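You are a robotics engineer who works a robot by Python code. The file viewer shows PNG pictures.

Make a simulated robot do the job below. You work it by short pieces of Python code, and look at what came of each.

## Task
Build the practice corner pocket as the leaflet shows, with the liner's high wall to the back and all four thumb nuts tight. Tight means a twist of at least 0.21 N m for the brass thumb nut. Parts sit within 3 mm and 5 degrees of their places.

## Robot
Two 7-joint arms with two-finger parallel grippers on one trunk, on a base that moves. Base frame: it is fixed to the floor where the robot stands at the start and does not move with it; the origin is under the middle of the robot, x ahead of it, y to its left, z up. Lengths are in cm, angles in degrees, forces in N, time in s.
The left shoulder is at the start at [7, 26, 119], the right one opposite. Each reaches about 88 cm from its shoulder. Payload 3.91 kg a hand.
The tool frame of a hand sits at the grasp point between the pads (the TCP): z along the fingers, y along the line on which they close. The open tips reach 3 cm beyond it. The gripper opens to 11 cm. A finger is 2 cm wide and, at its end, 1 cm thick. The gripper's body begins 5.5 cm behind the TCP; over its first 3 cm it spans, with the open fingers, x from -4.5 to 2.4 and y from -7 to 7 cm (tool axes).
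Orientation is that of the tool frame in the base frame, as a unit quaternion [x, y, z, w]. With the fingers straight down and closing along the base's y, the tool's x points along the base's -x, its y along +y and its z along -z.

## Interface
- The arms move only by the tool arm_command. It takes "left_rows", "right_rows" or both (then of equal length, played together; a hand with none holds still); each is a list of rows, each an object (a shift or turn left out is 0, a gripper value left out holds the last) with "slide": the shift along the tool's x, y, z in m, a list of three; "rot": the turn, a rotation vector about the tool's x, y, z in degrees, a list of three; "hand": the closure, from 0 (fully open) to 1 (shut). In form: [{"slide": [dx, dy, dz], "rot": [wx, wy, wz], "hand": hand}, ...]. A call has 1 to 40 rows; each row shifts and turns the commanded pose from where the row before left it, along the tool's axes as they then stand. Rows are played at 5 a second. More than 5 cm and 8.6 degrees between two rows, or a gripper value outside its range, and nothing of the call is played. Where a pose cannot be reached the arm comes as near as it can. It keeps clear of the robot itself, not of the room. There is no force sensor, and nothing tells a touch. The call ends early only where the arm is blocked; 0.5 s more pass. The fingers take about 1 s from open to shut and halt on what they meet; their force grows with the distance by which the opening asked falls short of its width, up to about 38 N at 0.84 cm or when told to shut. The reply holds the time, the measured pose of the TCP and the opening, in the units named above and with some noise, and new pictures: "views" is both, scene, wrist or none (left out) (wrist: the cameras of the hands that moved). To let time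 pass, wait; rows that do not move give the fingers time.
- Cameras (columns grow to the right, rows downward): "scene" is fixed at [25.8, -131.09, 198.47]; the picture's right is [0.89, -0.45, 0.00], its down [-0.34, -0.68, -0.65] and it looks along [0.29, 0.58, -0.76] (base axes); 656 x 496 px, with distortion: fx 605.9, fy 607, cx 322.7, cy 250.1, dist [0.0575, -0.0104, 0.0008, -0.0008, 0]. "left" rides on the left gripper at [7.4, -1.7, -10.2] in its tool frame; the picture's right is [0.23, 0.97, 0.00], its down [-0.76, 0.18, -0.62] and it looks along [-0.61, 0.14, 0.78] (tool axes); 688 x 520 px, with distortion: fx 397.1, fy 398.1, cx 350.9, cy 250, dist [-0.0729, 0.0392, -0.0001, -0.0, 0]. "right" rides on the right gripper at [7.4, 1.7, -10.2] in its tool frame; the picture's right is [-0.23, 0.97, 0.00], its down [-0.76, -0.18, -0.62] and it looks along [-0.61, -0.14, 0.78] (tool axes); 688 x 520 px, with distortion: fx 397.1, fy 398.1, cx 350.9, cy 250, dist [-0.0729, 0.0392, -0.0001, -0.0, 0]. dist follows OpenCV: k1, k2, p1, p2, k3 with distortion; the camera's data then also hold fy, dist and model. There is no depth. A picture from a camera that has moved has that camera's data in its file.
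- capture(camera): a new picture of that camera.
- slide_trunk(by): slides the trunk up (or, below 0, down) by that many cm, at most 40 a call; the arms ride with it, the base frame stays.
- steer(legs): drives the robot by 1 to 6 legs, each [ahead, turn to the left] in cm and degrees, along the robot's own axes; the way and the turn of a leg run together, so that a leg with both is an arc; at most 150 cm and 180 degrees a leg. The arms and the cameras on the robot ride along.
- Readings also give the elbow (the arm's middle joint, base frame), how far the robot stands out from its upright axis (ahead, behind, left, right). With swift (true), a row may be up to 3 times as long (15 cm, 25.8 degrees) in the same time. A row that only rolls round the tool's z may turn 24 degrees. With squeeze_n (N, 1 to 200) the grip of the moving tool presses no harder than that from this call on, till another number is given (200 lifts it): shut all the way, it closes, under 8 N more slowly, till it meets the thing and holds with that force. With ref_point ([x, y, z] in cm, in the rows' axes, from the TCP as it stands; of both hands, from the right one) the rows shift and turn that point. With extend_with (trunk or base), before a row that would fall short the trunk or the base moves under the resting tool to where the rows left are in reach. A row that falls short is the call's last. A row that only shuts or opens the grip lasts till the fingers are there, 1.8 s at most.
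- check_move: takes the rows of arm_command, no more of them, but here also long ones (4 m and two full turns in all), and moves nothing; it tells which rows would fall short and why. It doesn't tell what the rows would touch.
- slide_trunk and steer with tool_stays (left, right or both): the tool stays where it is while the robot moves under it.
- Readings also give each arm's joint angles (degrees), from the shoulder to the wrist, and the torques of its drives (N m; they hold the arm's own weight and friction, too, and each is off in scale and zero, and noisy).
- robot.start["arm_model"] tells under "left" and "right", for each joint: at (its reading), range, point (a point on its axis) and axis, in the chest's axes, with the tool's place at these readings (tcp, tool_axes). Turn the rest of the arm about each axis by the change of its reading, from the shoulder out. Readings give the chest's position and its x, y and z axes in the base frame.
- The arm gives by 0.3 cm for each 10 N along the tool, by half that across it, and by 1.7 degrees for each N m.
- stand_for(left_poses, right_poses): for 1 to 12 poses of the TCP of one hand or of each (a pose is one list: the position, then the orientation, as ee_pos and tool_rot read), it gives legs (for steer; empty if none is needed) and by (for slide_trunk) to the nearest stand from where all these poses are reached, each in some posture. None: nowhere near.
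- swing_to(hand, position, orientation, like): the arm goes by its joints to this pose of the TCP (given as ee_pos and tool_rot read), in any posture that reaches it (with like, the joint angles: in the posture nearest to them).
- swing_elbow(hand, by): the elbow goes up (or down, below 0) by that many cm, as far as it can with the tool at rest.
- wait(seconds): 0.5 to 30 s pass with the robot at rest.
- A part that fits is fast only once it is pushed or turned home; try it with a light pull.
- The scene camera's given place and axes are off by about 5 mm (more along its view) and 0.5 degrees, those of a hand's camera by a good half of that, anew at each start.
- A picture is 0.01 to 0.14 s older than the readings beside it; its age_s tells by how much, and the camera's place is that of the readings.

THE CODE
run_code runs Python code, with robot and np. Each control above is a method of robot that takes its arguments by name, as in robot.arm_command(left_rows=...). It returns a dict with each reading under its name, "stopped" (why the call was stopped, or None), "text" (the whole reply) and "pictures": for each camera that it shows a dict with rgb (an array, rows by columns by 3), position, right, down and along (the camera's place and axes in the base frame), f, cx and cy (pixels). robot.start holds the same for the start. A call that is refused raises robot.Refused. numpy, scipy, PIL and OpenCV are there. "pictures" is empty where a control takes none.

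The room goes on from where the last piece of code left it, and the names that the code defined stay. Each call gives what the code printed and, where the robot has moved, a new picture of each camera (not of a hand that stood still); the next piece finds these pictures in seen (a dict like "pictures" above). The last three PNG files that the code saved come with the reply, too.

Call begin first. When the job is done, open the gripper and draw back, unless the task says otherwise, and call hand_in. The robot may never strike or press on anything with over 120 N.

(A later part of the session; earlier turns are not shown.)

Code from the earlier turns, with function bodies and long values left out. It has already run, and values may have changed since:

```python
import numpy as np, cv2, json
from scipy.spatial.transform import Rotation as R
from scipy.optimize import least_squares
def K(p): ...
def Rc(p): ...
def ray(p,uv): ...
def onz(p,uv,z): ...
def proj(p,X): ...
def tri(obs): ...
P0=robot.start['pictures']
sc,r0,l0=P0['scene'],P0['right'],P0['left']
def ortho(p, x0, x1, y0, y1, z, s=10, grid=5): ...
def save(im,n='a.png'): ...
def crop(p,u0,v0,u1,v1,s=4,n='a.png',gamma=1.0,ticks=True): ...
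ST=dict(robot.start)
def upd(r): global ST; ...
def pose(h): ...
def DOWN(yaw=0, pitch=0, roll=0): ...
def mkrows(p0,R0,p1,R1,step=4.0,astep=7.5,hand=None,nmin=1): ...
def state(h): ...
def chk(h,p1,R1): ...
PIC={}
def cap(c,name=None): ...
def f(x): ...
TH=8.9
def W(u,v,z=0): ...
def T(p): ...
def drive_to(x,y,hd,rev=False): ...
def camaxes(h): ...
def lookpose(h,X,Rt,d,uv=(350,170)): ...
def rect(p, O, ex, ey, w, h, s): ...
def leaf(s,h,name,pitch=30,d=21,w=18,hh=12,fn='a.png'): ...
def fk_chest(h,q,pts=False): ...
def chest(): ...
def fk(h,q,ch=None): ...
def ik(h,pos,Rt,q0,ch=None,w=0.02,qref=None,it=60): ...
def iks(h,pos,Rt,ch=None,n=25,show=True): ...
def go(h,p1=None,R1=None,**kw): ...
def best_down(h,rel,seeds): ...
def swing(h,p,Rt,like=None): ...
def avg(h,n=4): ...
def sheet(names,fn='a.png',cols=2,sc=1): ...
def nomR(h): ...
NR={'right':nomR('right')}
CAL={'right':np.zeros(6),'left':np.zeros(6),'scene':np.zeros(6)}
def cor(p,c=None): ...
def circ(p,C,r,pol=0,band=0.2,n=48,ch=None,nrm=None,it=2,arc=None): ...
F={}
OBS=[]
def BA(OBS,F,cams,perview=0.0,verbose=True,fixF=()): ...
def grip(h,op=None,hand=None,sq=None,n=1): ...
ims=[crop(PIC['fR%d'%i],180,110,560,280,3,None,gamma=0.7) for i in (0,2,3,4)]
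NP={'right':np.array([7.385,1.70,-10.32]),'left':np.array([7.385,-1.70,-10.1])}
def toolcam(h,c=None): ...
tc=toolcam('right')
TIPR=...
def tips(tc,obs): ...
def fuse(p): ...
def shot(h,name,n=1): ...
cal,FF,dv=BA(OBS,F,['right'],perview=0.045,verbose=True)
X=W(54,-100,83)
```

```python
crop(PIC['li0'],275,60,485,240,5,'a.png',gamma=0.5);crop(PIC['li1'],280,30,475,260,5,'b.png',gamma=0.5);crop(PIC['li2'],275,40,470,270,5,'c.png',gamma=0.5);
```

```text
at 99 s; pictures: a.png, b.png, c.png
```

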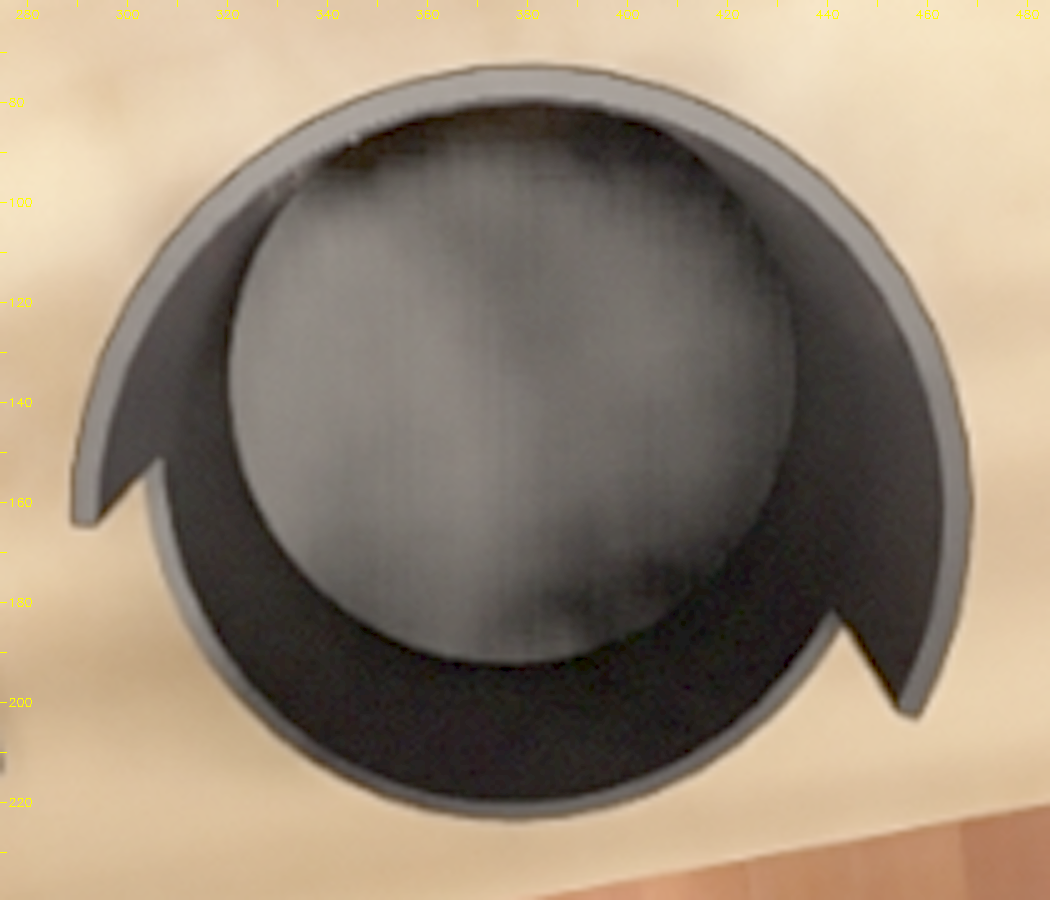

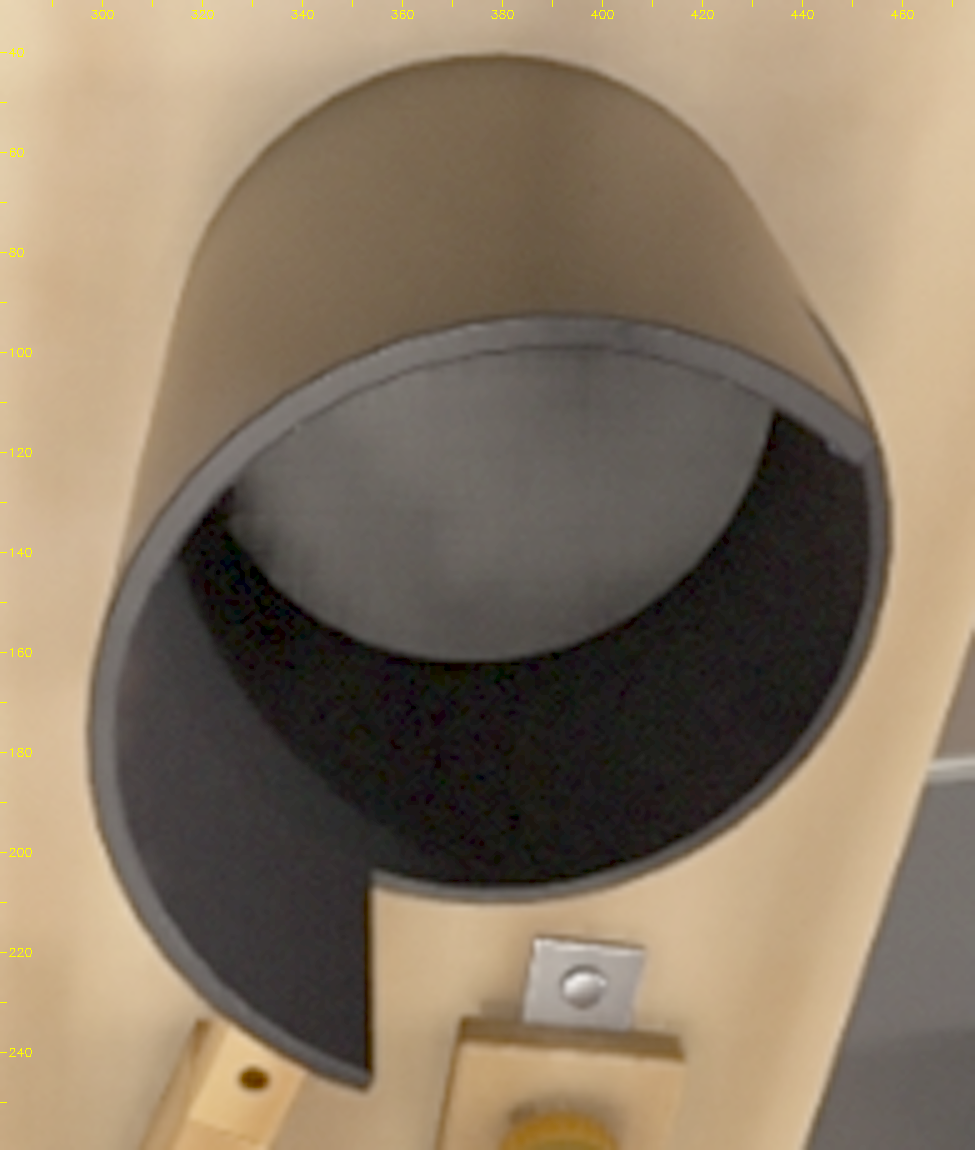

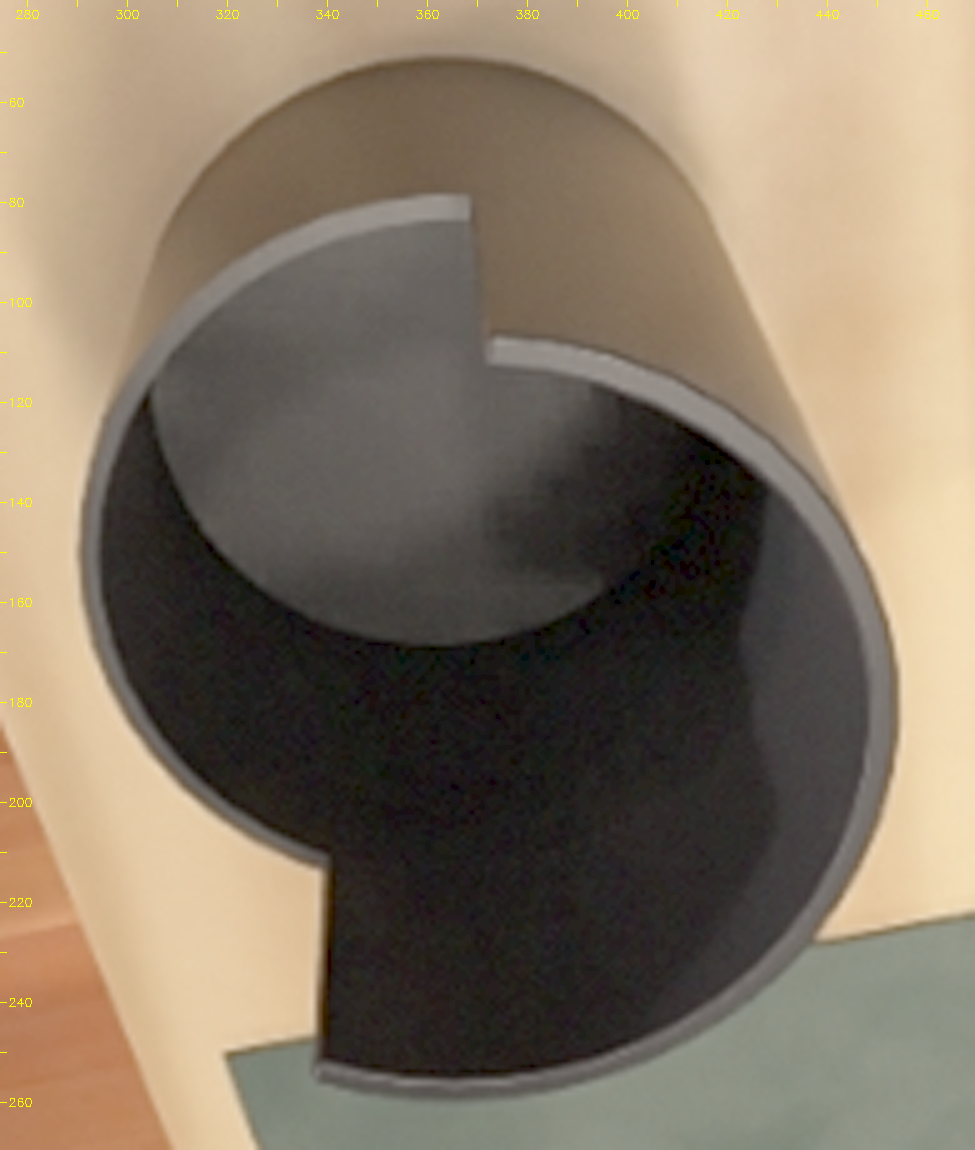

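```python
def trin(d,show=None):
    X,res=tri([(cor(PIC[n]),uv) for n,uv in d.items()])
    if show: print(show,T(X),res)
    return X
Ao=trin({'li0':(288.9,164.5),'li1':(353.1,247.5),'li2':(372.9,106.9)},'Ao')
Ai=trin({'li0':(293.9,164.5),'li1':(353.7,244.1),'li2':(371.9,112.3)},'Ai')
Al=trin({'li0':(307.1,150.9),'li1':(353.9,203.5),'li2':(368.5,83.5)},'Al')
Bo=trin({'li0':(458.1,202.9),'li1':(454.1,116.9),'li2':(337.3,255.5)},'Bo')
Bi=trin({'li0':(453.9,201.1),'li1':(451.5,122.5),'li2':(338.1,251.9)},'Bi')
Bl=trin({'li0':(441.1,181.5),'li2':(340.7,210.5)},'Bl')
zt=np.mean([Ao[2],Ai[2],Bo[2],Bi[2]]); zl=np.mean([Al[2],Bl[2]])
def fitc(P):
    P=np.array(P); s=least_squares(lambda x:np.hypot(*(P[:,:2]-x[:2]).T)-x[2],[P[:,0].mean(),P[:,1].mean(),5]); return s.x,s.fun
def px(u0,v0,s,L): return [(u0+x/s-.5,v0+y/s-.5) for x,y in L]
p=cor(PIC['li0'])
c,res=fitc([onz(p,uv,zt) for uv in px(275,60,5,[(72,525),(530,63),(973,510),(918,717),(200,205),(850,205)])]);print(T([c[0],c[1],zt]),c[2],res)
c2,res=fitc([onz(p,uv,zl) for uv in px(275,60,5,[(145,480),(515,824),(842,625),(250,712)])]);print(T([c2[0],c2[1],zl]),c2[2],res)
for n,L,o in(('li1',[(88,730),(368,1090),(555,313),(873,437)],(280,30)),('li2',[(492,337),(899,720),(314,1080),(460,1100)],(275,40))):
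    c3,res=fitc([onz(cor(PIC[n]),uv,zt) for uv in px(*o,5,L)]);print(T([c3[0],c3[1],zt]),c3[2],res)
# table height from bottom silhouette
for n,uv in(('li1',px(280,30,5,[(495,53)])[0]),('li2',px(275,40,5,[(440,56)])[0])):
    print([ (z,round(np.hypot(*(onz(cor(PIC[n]),uv,z)[:2]-c[:2])),2)) for z in(75,75.5,76)])
for P in(Ao,Bo,Ai,Bi): print(np.degrees(np.arctan2(*(P[:2]-c[:2])[::-1]))-TH,np.hypot(*(P[:2]-c[:2])))
LINC=np.array([c[0],c[1],zt]);LINR=c[2]
```

```text
Ao [ 54.801 -95.25   89.538] [[0.7, 0.6], [-0.2, 0.2], [0.5, -0.5]]
Ai [ 54.738 -95.534  89.519] [[0.5, 0.5], [0.7, 0.2], [1.4, -0.7]]
Al [ 54.696 -95.477  84.359] [[0.2, -0.3], [0.6, 0.2], [0.4, -0.3]]
Bo [  50.408 -104.765   89.529] [[0.4, 0.8], [0.8, 0.2], [1.2, -0.7]]
Bi [  50.532 -104.485   89.547] [[-0.2, 1.6], [-0.2, -0.5], [1.1, -0.3]]
Bl [  50.521 -104.502   84.356] [[0.0, 0.0], [0.0, -0.0]]
[  53.461 -100.361   89.533] 5.321280499250762 [ 0.004  0.016  0.019 -0.009 -0.01  -0.02 ]
[  53.395 -100.322   84.357] 5.299346633156868 [ 0.008  0.012 -0.004 -0.016]
[  53.417 -100.383   89.533] 5.297834425149441 [-0.002  0.001  0.003 -0.003]
[  53.361 -100.419   89.533] 5.335024478196705 [-0.001  0.001  0.004 -0.004]
[(75, np.float64(5.1)), (75.5, np.float64(5.19)), (76, np.float64(5.28))]
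[(75, np.float64(5.06)), (75.5, np.float64(5.16)), (76, np.float64(5.27))]
75.31548908085071 5.283205760522271
-124.7314519259156 5.359058234783412
75.18229643935737 4.993425309164566
-125.38610832794946 5.058471442433159
at 99 s; pictures: none, as the robot has not moved
```

```python
print('room corner',T(onz(l0,(585,233),0)),T(onz(l0,(688,335),0)),'leg',T(onz(l0,(427,62),0)),'leg R',T(onz(r0,(128,138),0)))
for z in(20,35): print('box',T(onz(cor(PIC['li2']),(68,170),z)),T(onz(cor(PIC['li2']),(132,252),z)))
def rel(x,y,z):
    bx,by,bh=ST['robot x, y, heading']; return np.array([bx,by,0])+R.from_euler('z',bh,degrees=True).apply([x,y,z])
def head(): return ST['robot x, y, heading'][2]
go('right',W(53,-95,113)); go('right',rel(42,-32,113),DOWN(head()+180)); state('right')
go('left',rel(36,36,118),DOWN(head()+180)); state('left')
w=W(27,-33); drive_to(w[0],w[1],TH+30); state('right');state('left'); print(ST['stands out'])
```

```text
room corner [101.363  84.904   0.   ] [155.001 161.323   0.   ] leg [48.349 15.045  0.   ] leg R [  48.882 -127.757    0.   ]
box [ -26.736 -115.95    20.   ] [ -25.658 -144.188   20.   ]
box [ -13.186 -111.332   35.   ] [ -12.285 -134.906   35.   ]
right t 103.7 pos [ 69.63 -67.15 112.96] yaw -171.40 z-axis [-0.004  0.002 -1.   ] open 10.95 J [113.8, 47.5, -119.7, 128.2, -71.1, 5.7, -12.7] elb [63.42, -88.73, 146.82]
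left t 105.0 pos [ 53.48  -0.75 117.86] yaw -171.05 z-axis [-0.001  0.01  -1.   ] open 11.01 J [129.4, 57.9, -124.5, 140.5, -75.2, 12.5, -11.8] elb [39.67, 17.69, 150.14]
[[0, np.float64(48.76156026119261)], [np.float64(15.841064346934074), 0], [0, np.float64(-18.561560261192596)]]
[31.64, -28.59, 38.8]
right t 110.3 pos [ 84.43 -27.04 113.01] yaw -141.35 z-axis [-0.006 -0.    -1.   ] open 10.95 J [114.6, 47.3, -120.4, 128.2, -70.6, 6.0, -12.8] elb [90.16, -48.84, 146.95]
left t 110.3 pos [ 37.62  22.27 117.93] yaw -141.32 z-axis [-0.003  0.009 -1.   ] open 11.01 J [129.3, 57.8, -124.3, 140.5, -75.3, 12.6, -11.7] elb [16.4, 31.61, 149.6]
[52.2, 28.4, 64.3, 59.8]
at 110 s; pictures: scene, right, left
```

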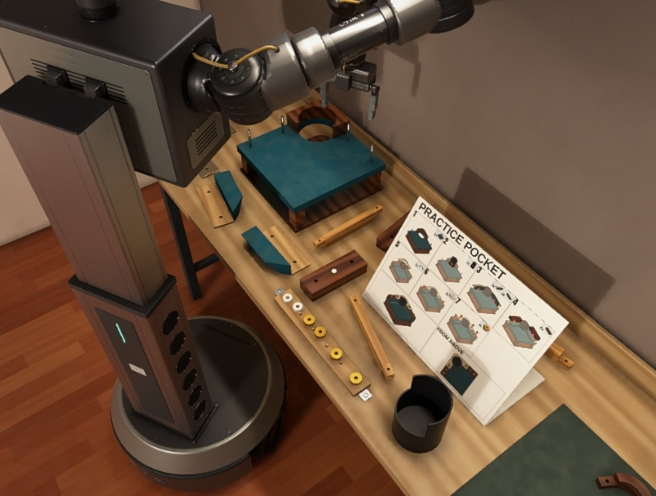

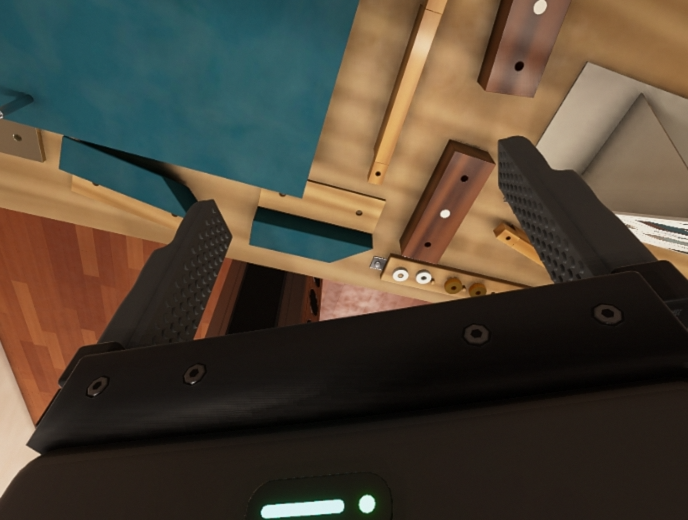

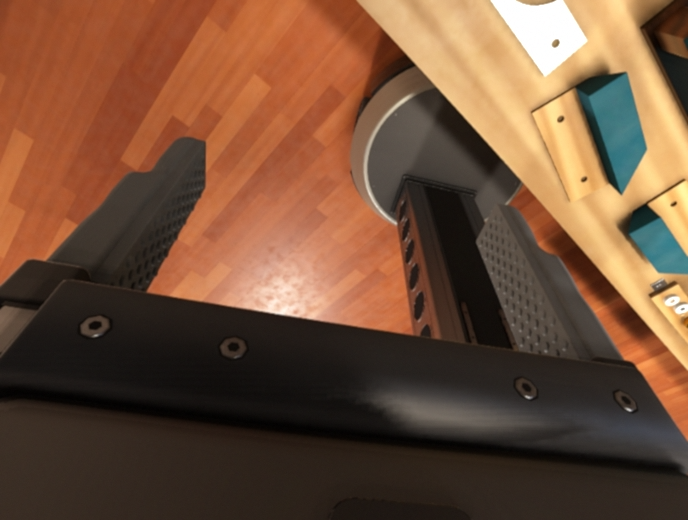

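```python
def reach(h,p,Rt):
    q,e,m=ik(h,p,Rt,ST[h+'_joint angles']); return np.round(q),round(e,2),round(m)
def gy(h,p,yaw,pit=0,rol=0,**kw):
    # go, turning the yaw the way that keeps joint 7 inside its range
    q,e,m=None,None,None
    p0,R0=pose(h); Rt=DOWN(TH+yaw,pit,rol)
    M=R0.as_matrix(); y0=np.degrees(np.arctan2(M[1,1],M[0,1]))-90
    d=(TH+yaw-y0+180)%360-180; j7=ST[h+'_joint angles'][6]; sg=-1 if h=='right' else 1
    if abs(j7+sg*d)>175: d-=360*np.sign(d)
    if abs(d)>150:
        r=go(h,(p0+np.array(p))/2,DOWN(y0+d/2,pit/2,rol/2),**{k:v for k,v in kw.items() if k!='views'})
        if r.get('short'): return r
    return go(h,p,Rt,**kw)
views=[((82,-22,86),180,-10,30),((84,-22,86),110,0,30),((84,-22,86),60,0,28),((80,-20,86),270,0,28),((86,-14,86),180,-20,28),((74,-12,86),200,-10,26)]
for X,yaw,pit,d in views:
    Rt=DOWN(TH+yaw,pit); pp=lookpose('right',W(*X),Rt,d,(370,140)); print(T(pp),reach('right',pp,Rt))
```

```text
[ 83.335 -21.574 103.849] (array([  97.,   19., -117.,   98.,  -68.,   -7.,   18.]), np.float64(0.0), 16)
[ 85.91  -26.002 103.347] (array([  95.,   27., -114.,   93.,  -68.,    3.,   75.]), np.float64(0.0), 16)
[ 82.629 -25.396 101.51 ] (array([  92.,   26., -112.,   97.,  -68.,   -1.,  130.]), np.float64(0.0), 16)
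[ 79.489 -16.374 101.51 ] (array([  92.,   12., -114.,   88.,  -67.,    3.,  -74.]), np.float64(0.0), 17)
[ 84.103 -13.489 101.815] (array([  92.,    5., -117.,   83.,  -70.,  -13.,   19.]), np.float64(0.0), 14)
[ 74.192 -11.296  99.959] (array([  90.,    2., -114.,   91.,  -67.,  -10.,    9.]), np.float64(0.0), 17)
at 110 s; pictures: none, as the robot has not moved
```

```python
for i,(X,yaw,pit,d) in enumerate(views):
    Rt=DOWN(TH+yaw,pit); pp=lookpose('right',W(*X),Rt,d,(370,140))
    gy('right',pp,yaw,pit); p=shot('right','b%d'%i)
state('right'); sheet(['b%d'%i for i in range(6)])
```

```text
right t 131.5 pos [ 74.99   0.12 100.01] yaw -150.92 z-axis [ 0.153  0.077 -0.985] open 10.95 J [90.3, 2.0, -114.6, 91.2, -67.3, -9.9, 8.8] elb [82.47, -19.81, 136.36]
at 132 s; pictures: scene, right, a.png
```

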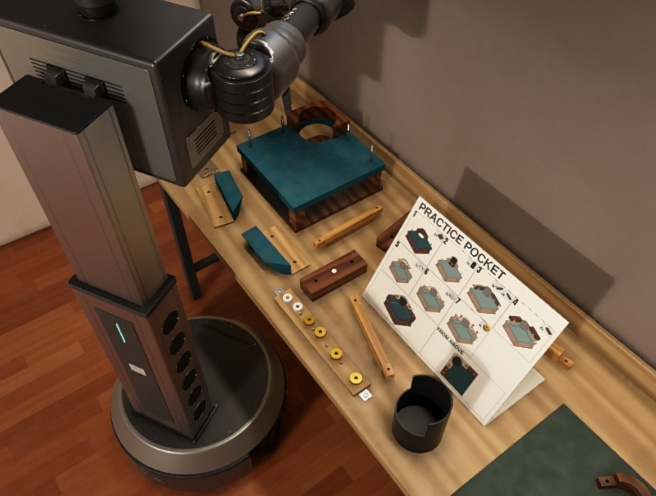

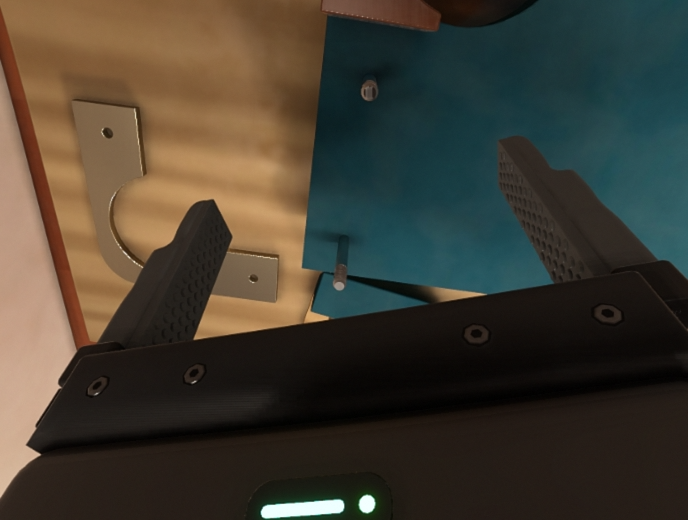

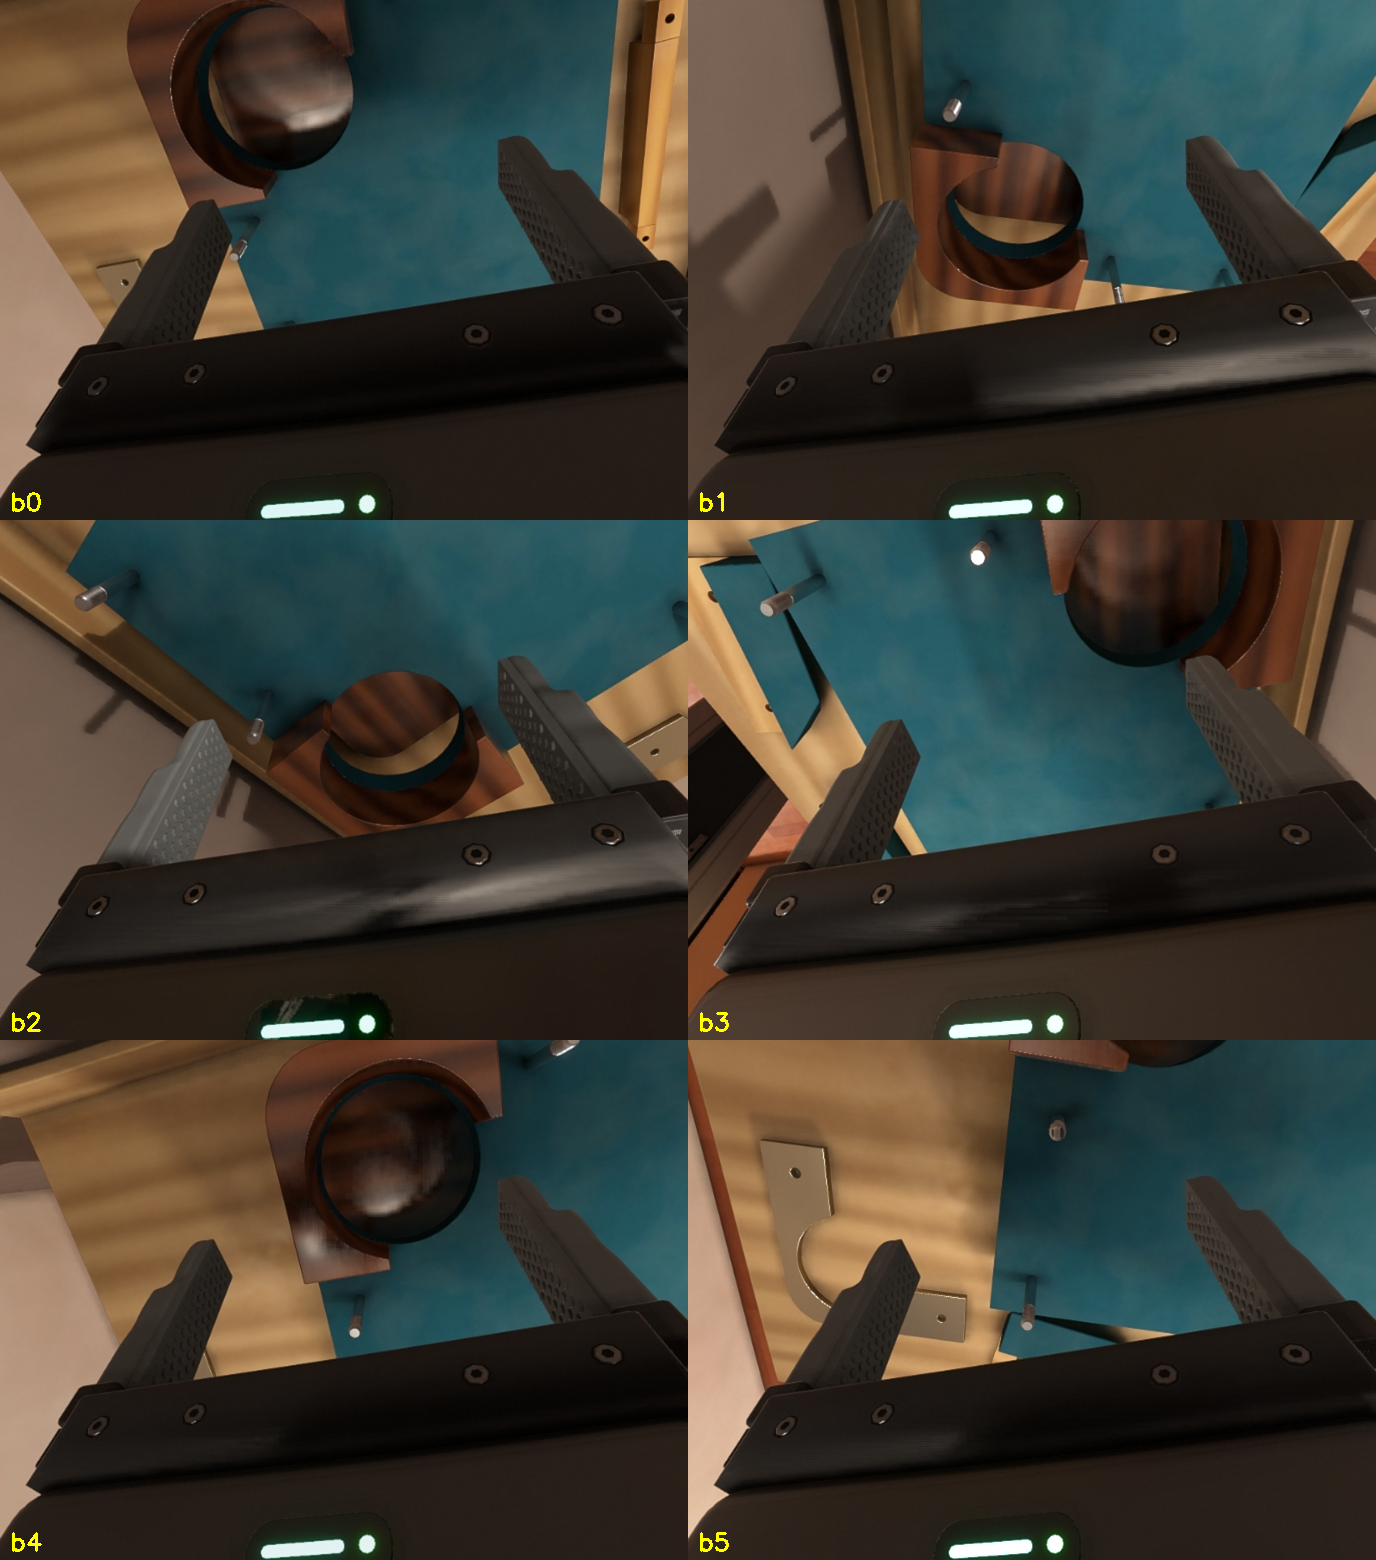

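```python
def tiles(L,half=22,s=8,fn='a.png',cols=4,gamma=0.6):
    ims=[]
    for n,uv in L:
        u,v=int(round(uv[0])),int(round(uv[1])); u=min(max(u,half),688-half); v=min(max(v,half),520-half)
        c=crop(PIC[n] if isinstance(n,str) else n,u-half,v-half,u+half,v+half,s,None,gamma); cv2.putText(c,n if isinstance(n,str) else '',(5,c.shape[0]-6),0,0.6,(255,255,255),1); c[:2]=255;c[:,:2]=255; ims.append(c)
    while len(ims)%cols: ims.append(np.zeros_like(ims[0]))
    save(np.vstack([np.hstack(ims[i:i+cols]) for i in range(0,len(ims),cols)]),fn)
tiles([('b2',(95,75)),('b1',(266,103)),('b2',(257,208)),('b4',(563,10)),('b0',(240,245)),('b3',(291,33)),('b4',(355,280)),('b5',(370,90)),('b3',(88,82)),('b5',(340,275)),('b1',(430,290))])
```

```text
at 132 s; pictures: a.png
```

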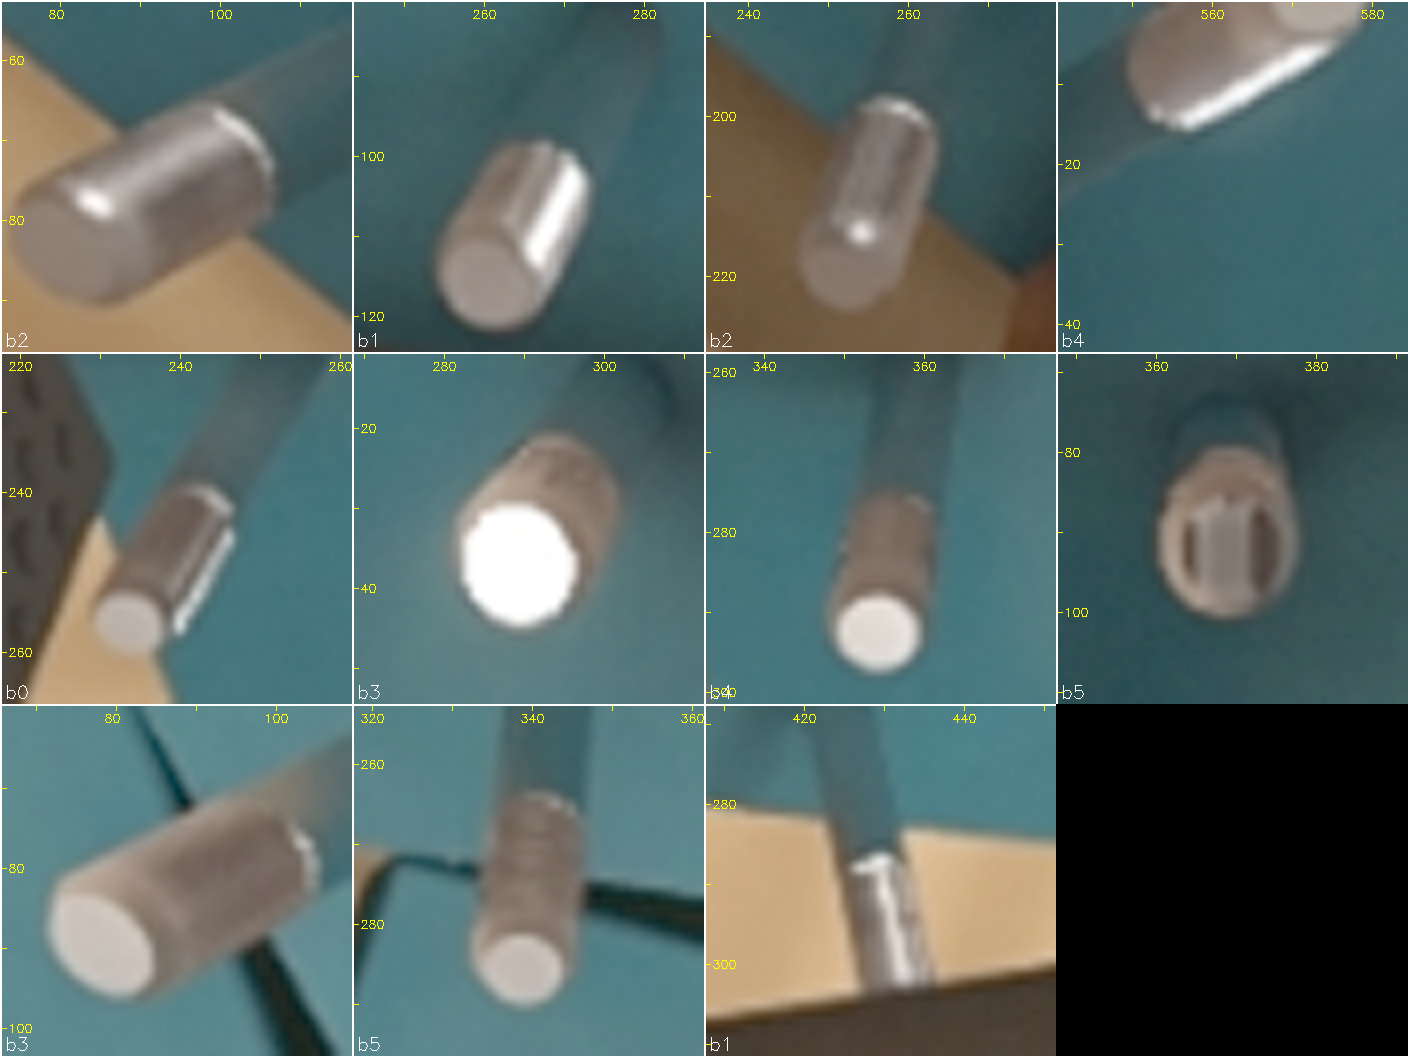

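```python
views2=[((72,-11,90),130,-10,22),((72,-11,90),290,0,22),((91,-29,90),260,0,22),((91,-29,90),180,-12,22),((91,-29,90),70,0,22),((91,-29,90),20,10,24)]
for i,(X,yaw,pit,d) in enumerate(views2):
    Rt=DOWN(TH+yaw,pit); pp=lookpose('right',W(*X),Rt,d,(360,150)); print(T(pp),reach('right',pp,Rt))
    gy('right',pp,yaw,pit); p=shot('right','b%d'%(i+6))
state('right'); sheet(['b%d'%i for i in range(6,12)])
```

```text
[ 72.03  -10.819  99.941] (array([  92.,   -7., -119.,   81.,  -71.,    5.,   79.]), np.float64(0.0), 13)
[71.319 -9.536 99.81 ] (array([  89.,   -1., -113.,   84.,  -67.,    2.,  -85.]), np.float64(0.0), 17)
[ 91.142 -27.392  99.81 ] (array([  88.,   28., -112.,   78.,  -67.,    3.,  -89.]), np.float64(0.0), 17)
[ 90.534 -28.861  99.93 ] (array([  89.,   31., -112.,   92.,  -68.,  -13.,    0.]), np.float64(0.0), 16)
[ 90.581 -30.559  99.81 ] (array([  89.,   33., -112.,   84.,  -68.,    1.,  101.]), np.float64(0.0), 16)
[ 86.855 -30.506 101.031] (array([  86.,   38., -104.,  103.,  -72.,  -16.,  164.]), np.float64(0.0), 8)
right t 153.5 pos [ 90.42 -16.85 100.93] yaw 29.29 z-axis [ 0.15   0.087 -0.985] open 10.95 J [83.7, 38.0, -100.6, 102.1, -73.7, -17.2, 162.4] elb [91.41, -41.19, 133.02]
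at 154 s; pictures: scene, right, a.png
```

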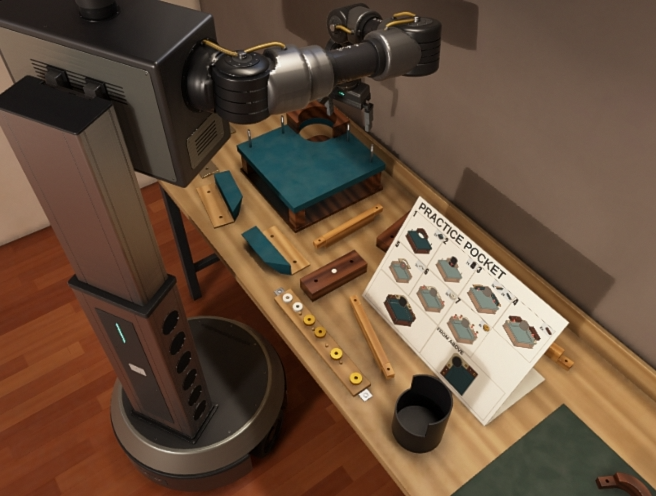

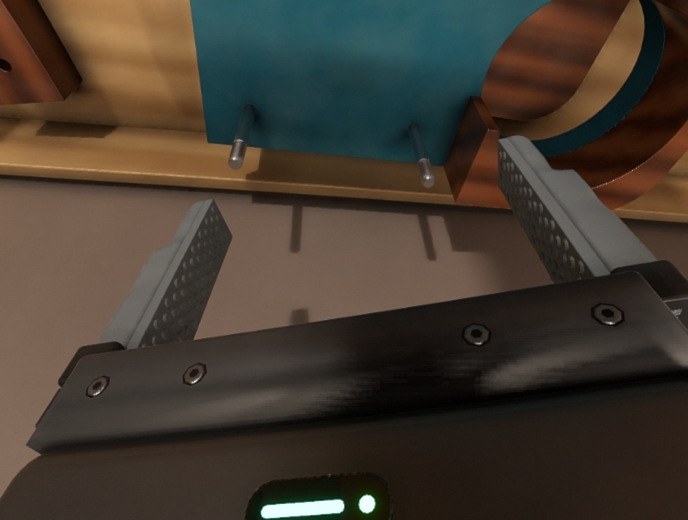

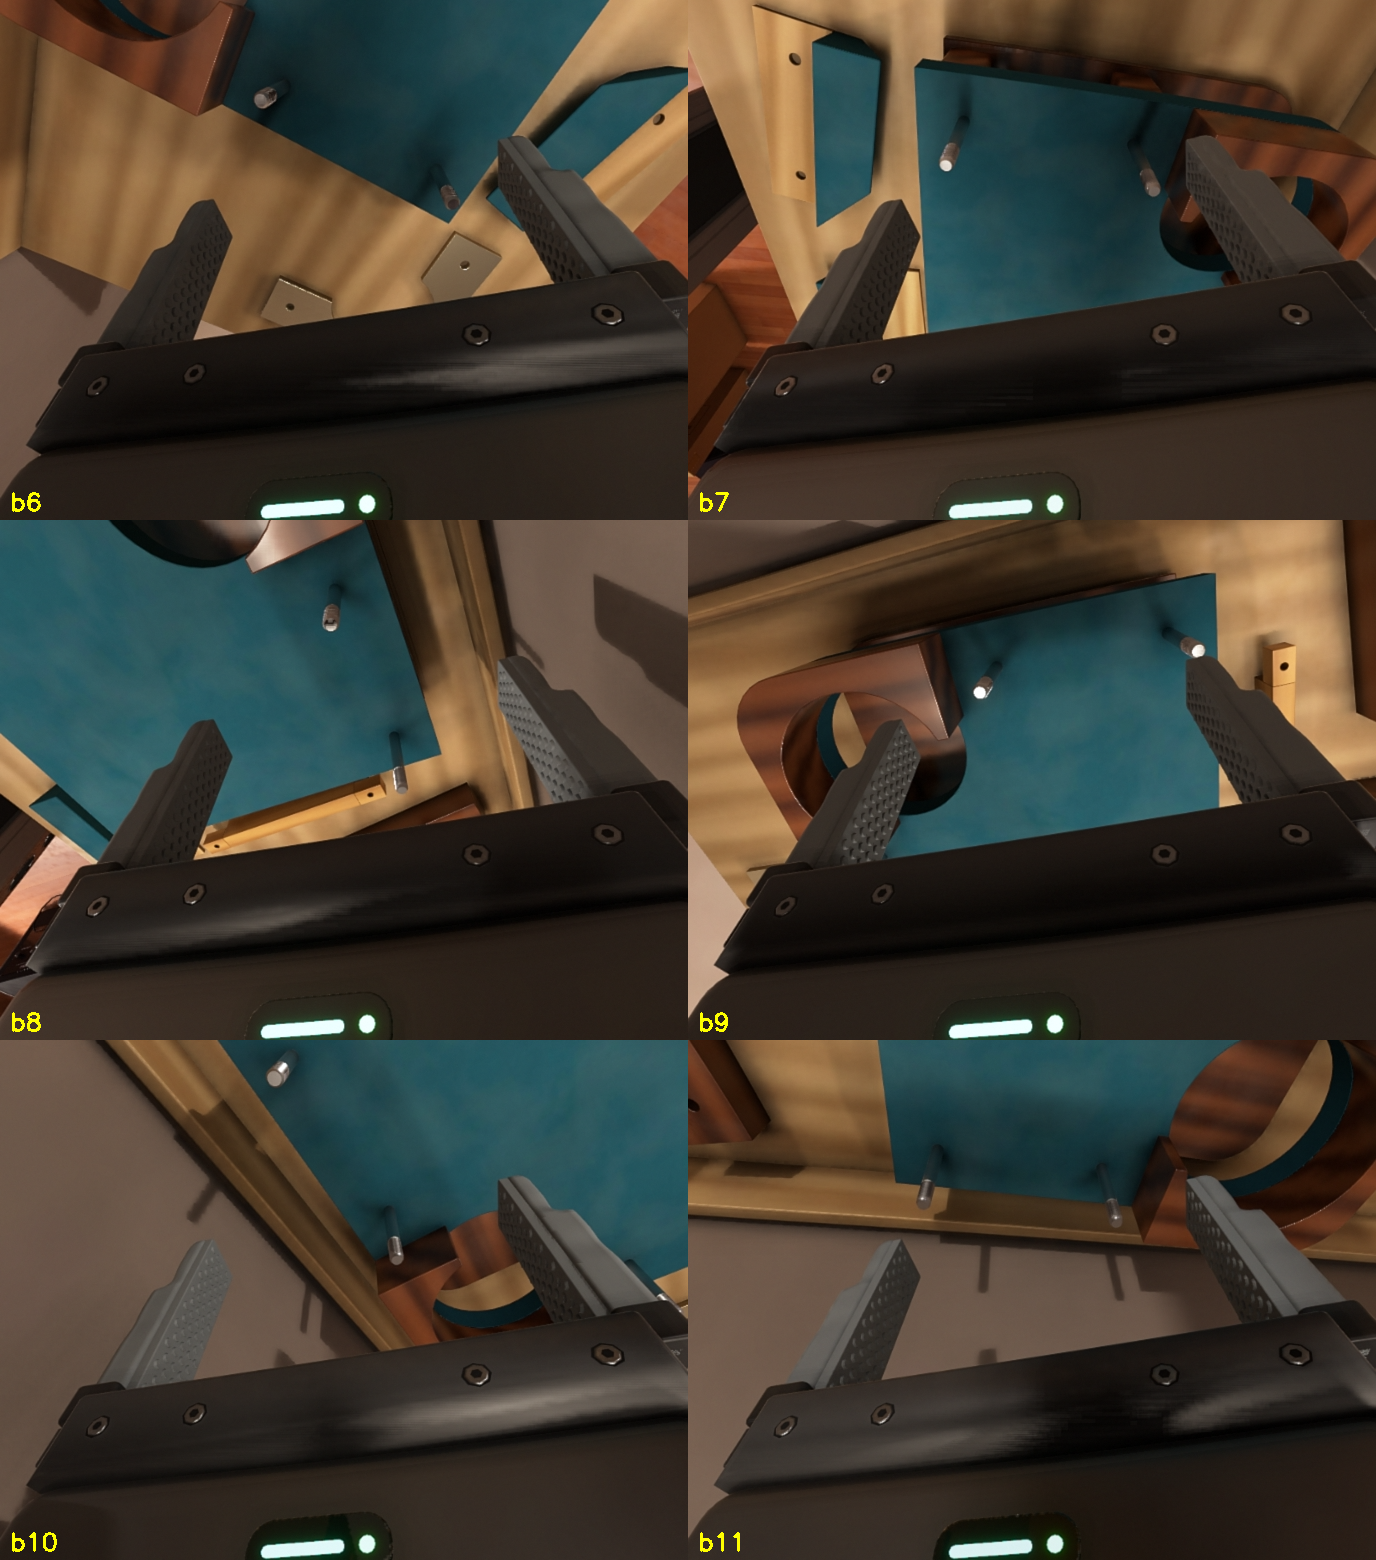

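```python
G={}
G['S1']=trin({'b2':(81.5,83.5),'b9':(510,130.5),'b10':(275,37),'b8':(401.5,268)},'S1')
G['S2']=trin({'b1':(260.5,115.3),'b2':(252,219),'b9':(291.5,172.5),'b10':(396.5,218)},'S2')
G['S3']=trin({'b0':(233.6,256.5),'b3':(289.4,37),'b4':(354.2,292.5),'b5':(368.5,93),'b6':(261.5,100.5)},'S3')
G['S4']=trin({'b3':(78.5,89.5),'b5':(339,285.6),'b7':(257.5,165.5),'b6':(453,204)},'S4')
G['cBR']=trin({'b8':(441,234),'b9':(527.5,53.5),'b11':(207,142),'b2':(66.5,51)},'slab back right')
G['cFL']=trin({'b5':(303,267),'b6':(449,223),'b7':(227,66),'b3':(61,20)},'slab front left')
G['bkB']=trin({'b1':(224,147),'b9':(230,123),'b11':(454,202)},'block back top outer')
G['bkBi']=trin({'b1':(310,156),'b8':(253,52),'b9':(261,218),'b4':(502,76)},'block back top inner')
G['bkL']=trin({'b4':(304,243),'b6':(199,114),'b2':(524,263),'b1':(387,309)},'block left top outer')
G['bkLi']=trin({'b4':(389,229),'b5':(439,30),'b3':(368,74),'b0':(268,198)},'block left top inner')
def overlay(p,circles=(),pts=(),lines=()):
    return dict(p=p,circles=circles,pts=pts,lines=lines)
def ring(C,r,n=60,a0=0,a1=360):
    a=np.radians(np.linspace(a0,a1,n)); return np.array(C)+r*np.c_[np.cos(a),np.sin(a),0*a]
def view(p,uv,half=22,s=8,polys=(),gamma=0.6,label='',hv=None):
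    hv=hv or half
    u,v=int(round(uv[0])),int(round(uv[1])); H,Wd=p['rgb'].shape[:2]; u=min(max(u,half),Wd-half); v=min(max(v,hv),H-hv)
    c=crop(p,u-half,v-hv,u+half,v+hv,s,None,gamma)
    cols=[(255,0,0),(0,255,0),(255,0,255),(0,255,255),(255,128,0)]
    for i,P in enumerate(polys):
        q=(proj(p,P)-(u-half,v-hv)+.5)*s-.5
        for a in q:
            if np.abs(a).max()<5000: cv2.circle(c,(int(a[0]*16),int(a[1]*16)),12,cols[i%5],-1,cv2.LINE_AA,4)
    cv2.putText(c,label,(5,c.shape[0]-6),0,0.6,(255,255,255),1); c[:2]=255;c[:,:2]=255
    return c
def grid(ims,cols=4,fn='a.png'):
    ims=list(ims)
    while len(ims)%cols: ims.append(np.zeros_like(ims[0]))
    save(np.vstack([np.hstack(ims[i:i+cols]) for i in range(0,len(ims),cols)]),fn)
vis={'S1':['b2','b8','b9','b10','b11'],'S2':['b1','b2','b8','b9','b10','b11'],'S3':['b0','b3','b4','b5','b6','b7'],'S4':['b3','b5','b6','b7']}
ims=[];SO=[]
for k,ns in vis.items():
    for n in ns:
        p=cor(PIC[n]); c=circ(p,G[k],0.32,-1,band=0.1,it=3); print(k,n,'%.2f %.2f'%c[1:3],c[0]-G[k])
        ims.append(view(p,c[3],14,8,[ring(c[0],c[1],24),ring(c[0]-[0,0,0.08],0.4,24)],label=k+n)); SO.append((k,n,c[3],c[2]))
grid(ims,6)
```

```text
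S1 [ 90.872 -36.24   91.764] [[-0.7, 0.4], [-2.1, 0.4], [-2.1, -1.6], [-0.9, 0.1]]
S2 [ 91.053 -25.324  91.801] [[-0.4, 0.1], [0.0, 0.1], [-0.4, 0.7], [-0.4, -0.7]]
S3 [ 77.674 -11.418  91.587] [[0.9, -0.3], [-1.4, -1.1], [1.4, 0.6], [-1.1, -0.5], [-2.0, -0.4]]
S4 [ 66.763 -11.294  91.9  ] [[-0.6, 1.9], [0.1, 0.6], [0.1, -1.6], [-1.5, -0.7]]
slab back right [ 93.675 -39.297  85.825] [[-0.5, -0.2], [-0.9, 0.0], [0.1, -0.8], [-2.4, 0.1]]
slab front left [63.816 -8.396 85.681] [[-0.9, 0.5], [-1.5, -1.3], [-1.0, -0.5], [0.1, 1.5]]
block back top outer [ 93.921 -22.368  90.012] [[-2.6, -0.9], [0.3, 1.9], [0.8, -1.0]]
block back top inner [ 88.311 -22.143  89.611] [[-0.9, -0.3], [-1.0, -0.2], [-0.1, -0.5], [0.4, 0.8]]
block left top outer [80.859 -8.622 89.725] [[1.7, 1.6], [-3.7, 1.9], [0.2, -1.8], [-0.9, -0.3]]
block left top inner [ 80.807 -14.388  89.725] [[3.4, -0.3], [-1.9, -1.3], [-1.8, 0.5], [-2.0, -0.7]]
S1 b2 0.33 0.73 [-0.165  0.03   0.   ]
S1 b8 0.24 1.00 [ 0.062 -0.059  0.   ]
S1 b9 0.31 1.00 [ 0.005 -0.101  0.   ]
S1 b10 0.30 1.00 [0.025 0.115 0.   ]
S1 b11 0.32 0.56 [-0.037 -0.001  0.   ]
S2 b1 0.31 0.71 [-0.001  0.041  0.   ]
S2 b2 0.39 0.79 [-0.057  0.002  0.   ]
S2 b8 0.34 0.65 [0.023 0.023 0.   ]
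S2 b9 0.33 0.94 [ 0.046 -0.01   0.   ]
S2 b10 0.40 0.92 [0.003 0.011 0.   ]
S2 b11 0.39 0.65 [0.065 0.01  0.   ]
S3 b0 0.31 0.94 [-0.022  0.059  0.   ]
S3 b3 0.32 1.00 [ 0.05  -0.058  0.   ]
S3 b4 0.32 1.00 [0.034 0.079 0.   ]
S3 b5 0.30 0.60 [-0.018  0.037  0.   ]
S3 b6 0.33 0.83 [-0.045 -0.001  0.   ]
S3 b7 0.39 0.71 [-0.039 -0.042  0.   ]
S4 b3 0.31 0.92 [0.055 0.085 0.   ]
S4 b5 0.30 0.92 [0.023 0.03  0.   ]
S4 b6 0.39 0.79 [-0.047 -0.022  0.   ]
S4 b7 0.31 1.00 [-0.002 -0.076  0.   ]
at 154 s; pictures: a.png
```

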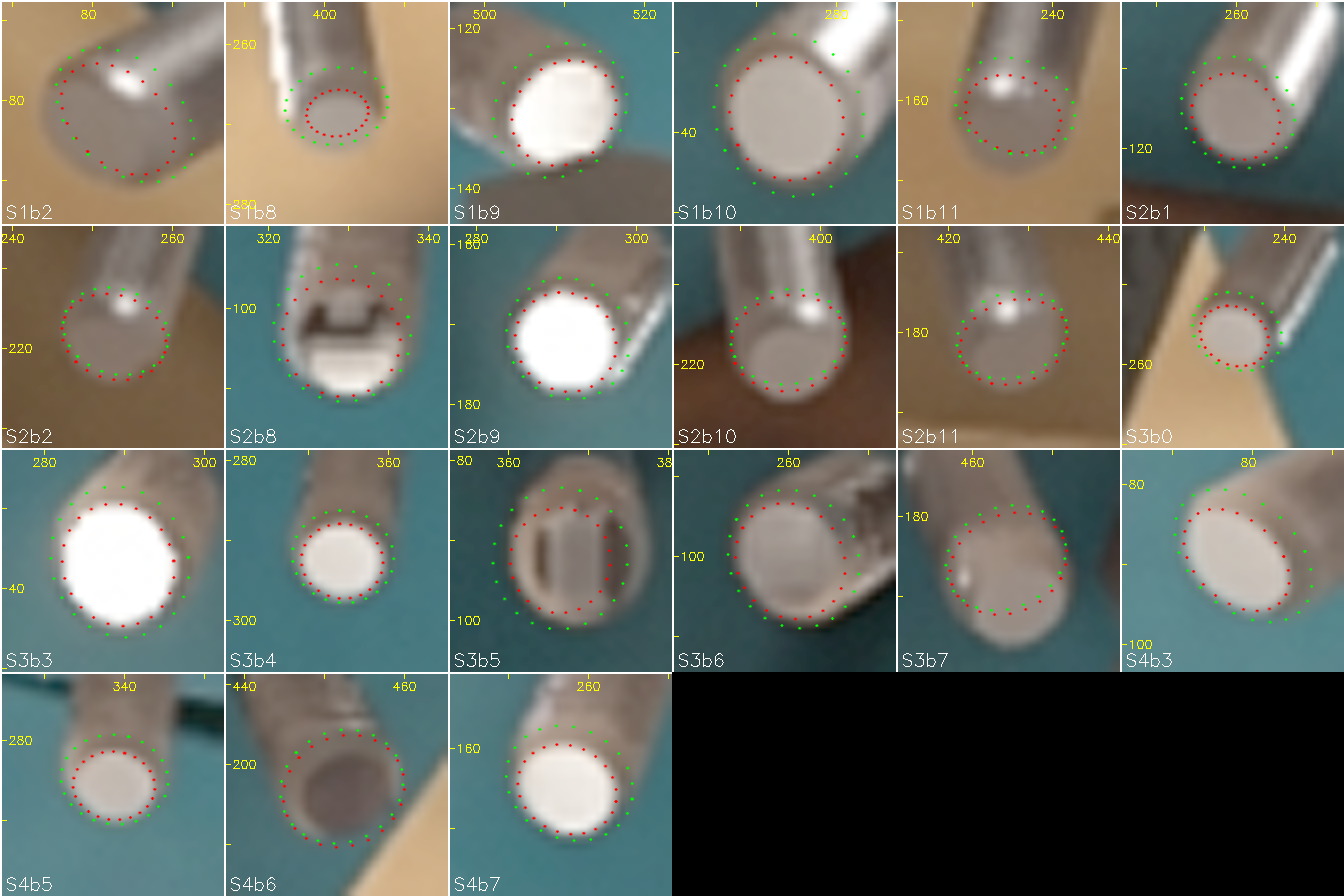

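```python
OB2=[(k,n,uv) for k,n,uv,q in SO if (k+n) in('S1b8','S1b9','S1b10','S2b1','S2b9','S3b0','S3b3','S3b4','S4b3','S4b5','S4b7')]
OB2+=[(k,n,np.array(uv)) for k,n,uv in[('S1','b2',(81.5,83.7)),('S1','b11',(235.3,163.8)),('S2','b2',(252,219.3)),('S2','b10',(396.3,219.3)),('S2','b11',(427.7,182.2)),('S2','b8',(329.9,105.3)),('S3','b5',(368.3,92.7)),('S3','b6',(259.5,99.5)),('S3','b7',(465.7,190.3)),('S4','b6',(452.7,203.8))]]
# corners by sub-pixel refinement
cm={'cBR':{'b8':(441,234),'b9':(527.5,53.5),'b11':(207,142),'b2':(66.5,51)},'cFL':{'b5':(303,267),'b6':(449,223),'b7':(227,66),'b3':(61,20)},
'bkB':{'b1':(224,147),'b9':(230,123),'b11':(454,202)},'bkBi':{'b1':(310,156),'b8':(253,52),'b9':(261,218),'b4':(502,76)},'bkL':{'b4':(304,243),'b6':(199,114),'b2':(524,263),'b1':(387,309)},'bkLi':{'b4':(389,229),'b5':(439,30),'b3':(368,74),'b0':(268,198)}}
ims=[]
for k,d in cm.items():
    for n,uv in d.items():
        p=cor(PIC[n]); ims.append(view(p,uv,12,9,[onz(p,uv,G[k][2])[None]],label=k+n))
grid(ims,6)
for n in('b0','b1','b2','b3','b4'):
    p=cor(PIC[n]); tl=lambda im:np.log(im[...,2]+8)-np.log(im[...,0]+8)
    for z,r,arc,ch in((85.75,5.5,(150,300),tl),(89.75,5.5,(-40,145),None)):
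        c=circ(p,W(86.85,-15.95,z),r,0,band=0.4,ch=ch,arc=arc,it=3)
        if c: print(n,z,T(c[0]),'%.2f %.2f'%c[1:3])
```

```text
b0 85.75 [ 87.282 -15.924  85.75 ] 5.84 0.77
b1 85.75 [ 86.978 -16.11   85.75 ] 5.56 0.52
b1 89.75 [ 86.834 -15.937  89.75 ] 5.63 0.94
b2 85.75 [ 86.804 -16.159  85.75 ] 5.43 0.77
b2 89.75 [ 86.918 -15.953  89.75 ] 5.65 0.96
b3 85.75 [ 86.815 -15.992  85.75 ] 5.43 0.67
b4 85.75 [ 86.956 -15.958  85.75 ] 5.46 0.67
b4 89.75 [ 86.889 -15.977  89.75 ] 5.68 0.94
at 154 s; pictures: a.png
```

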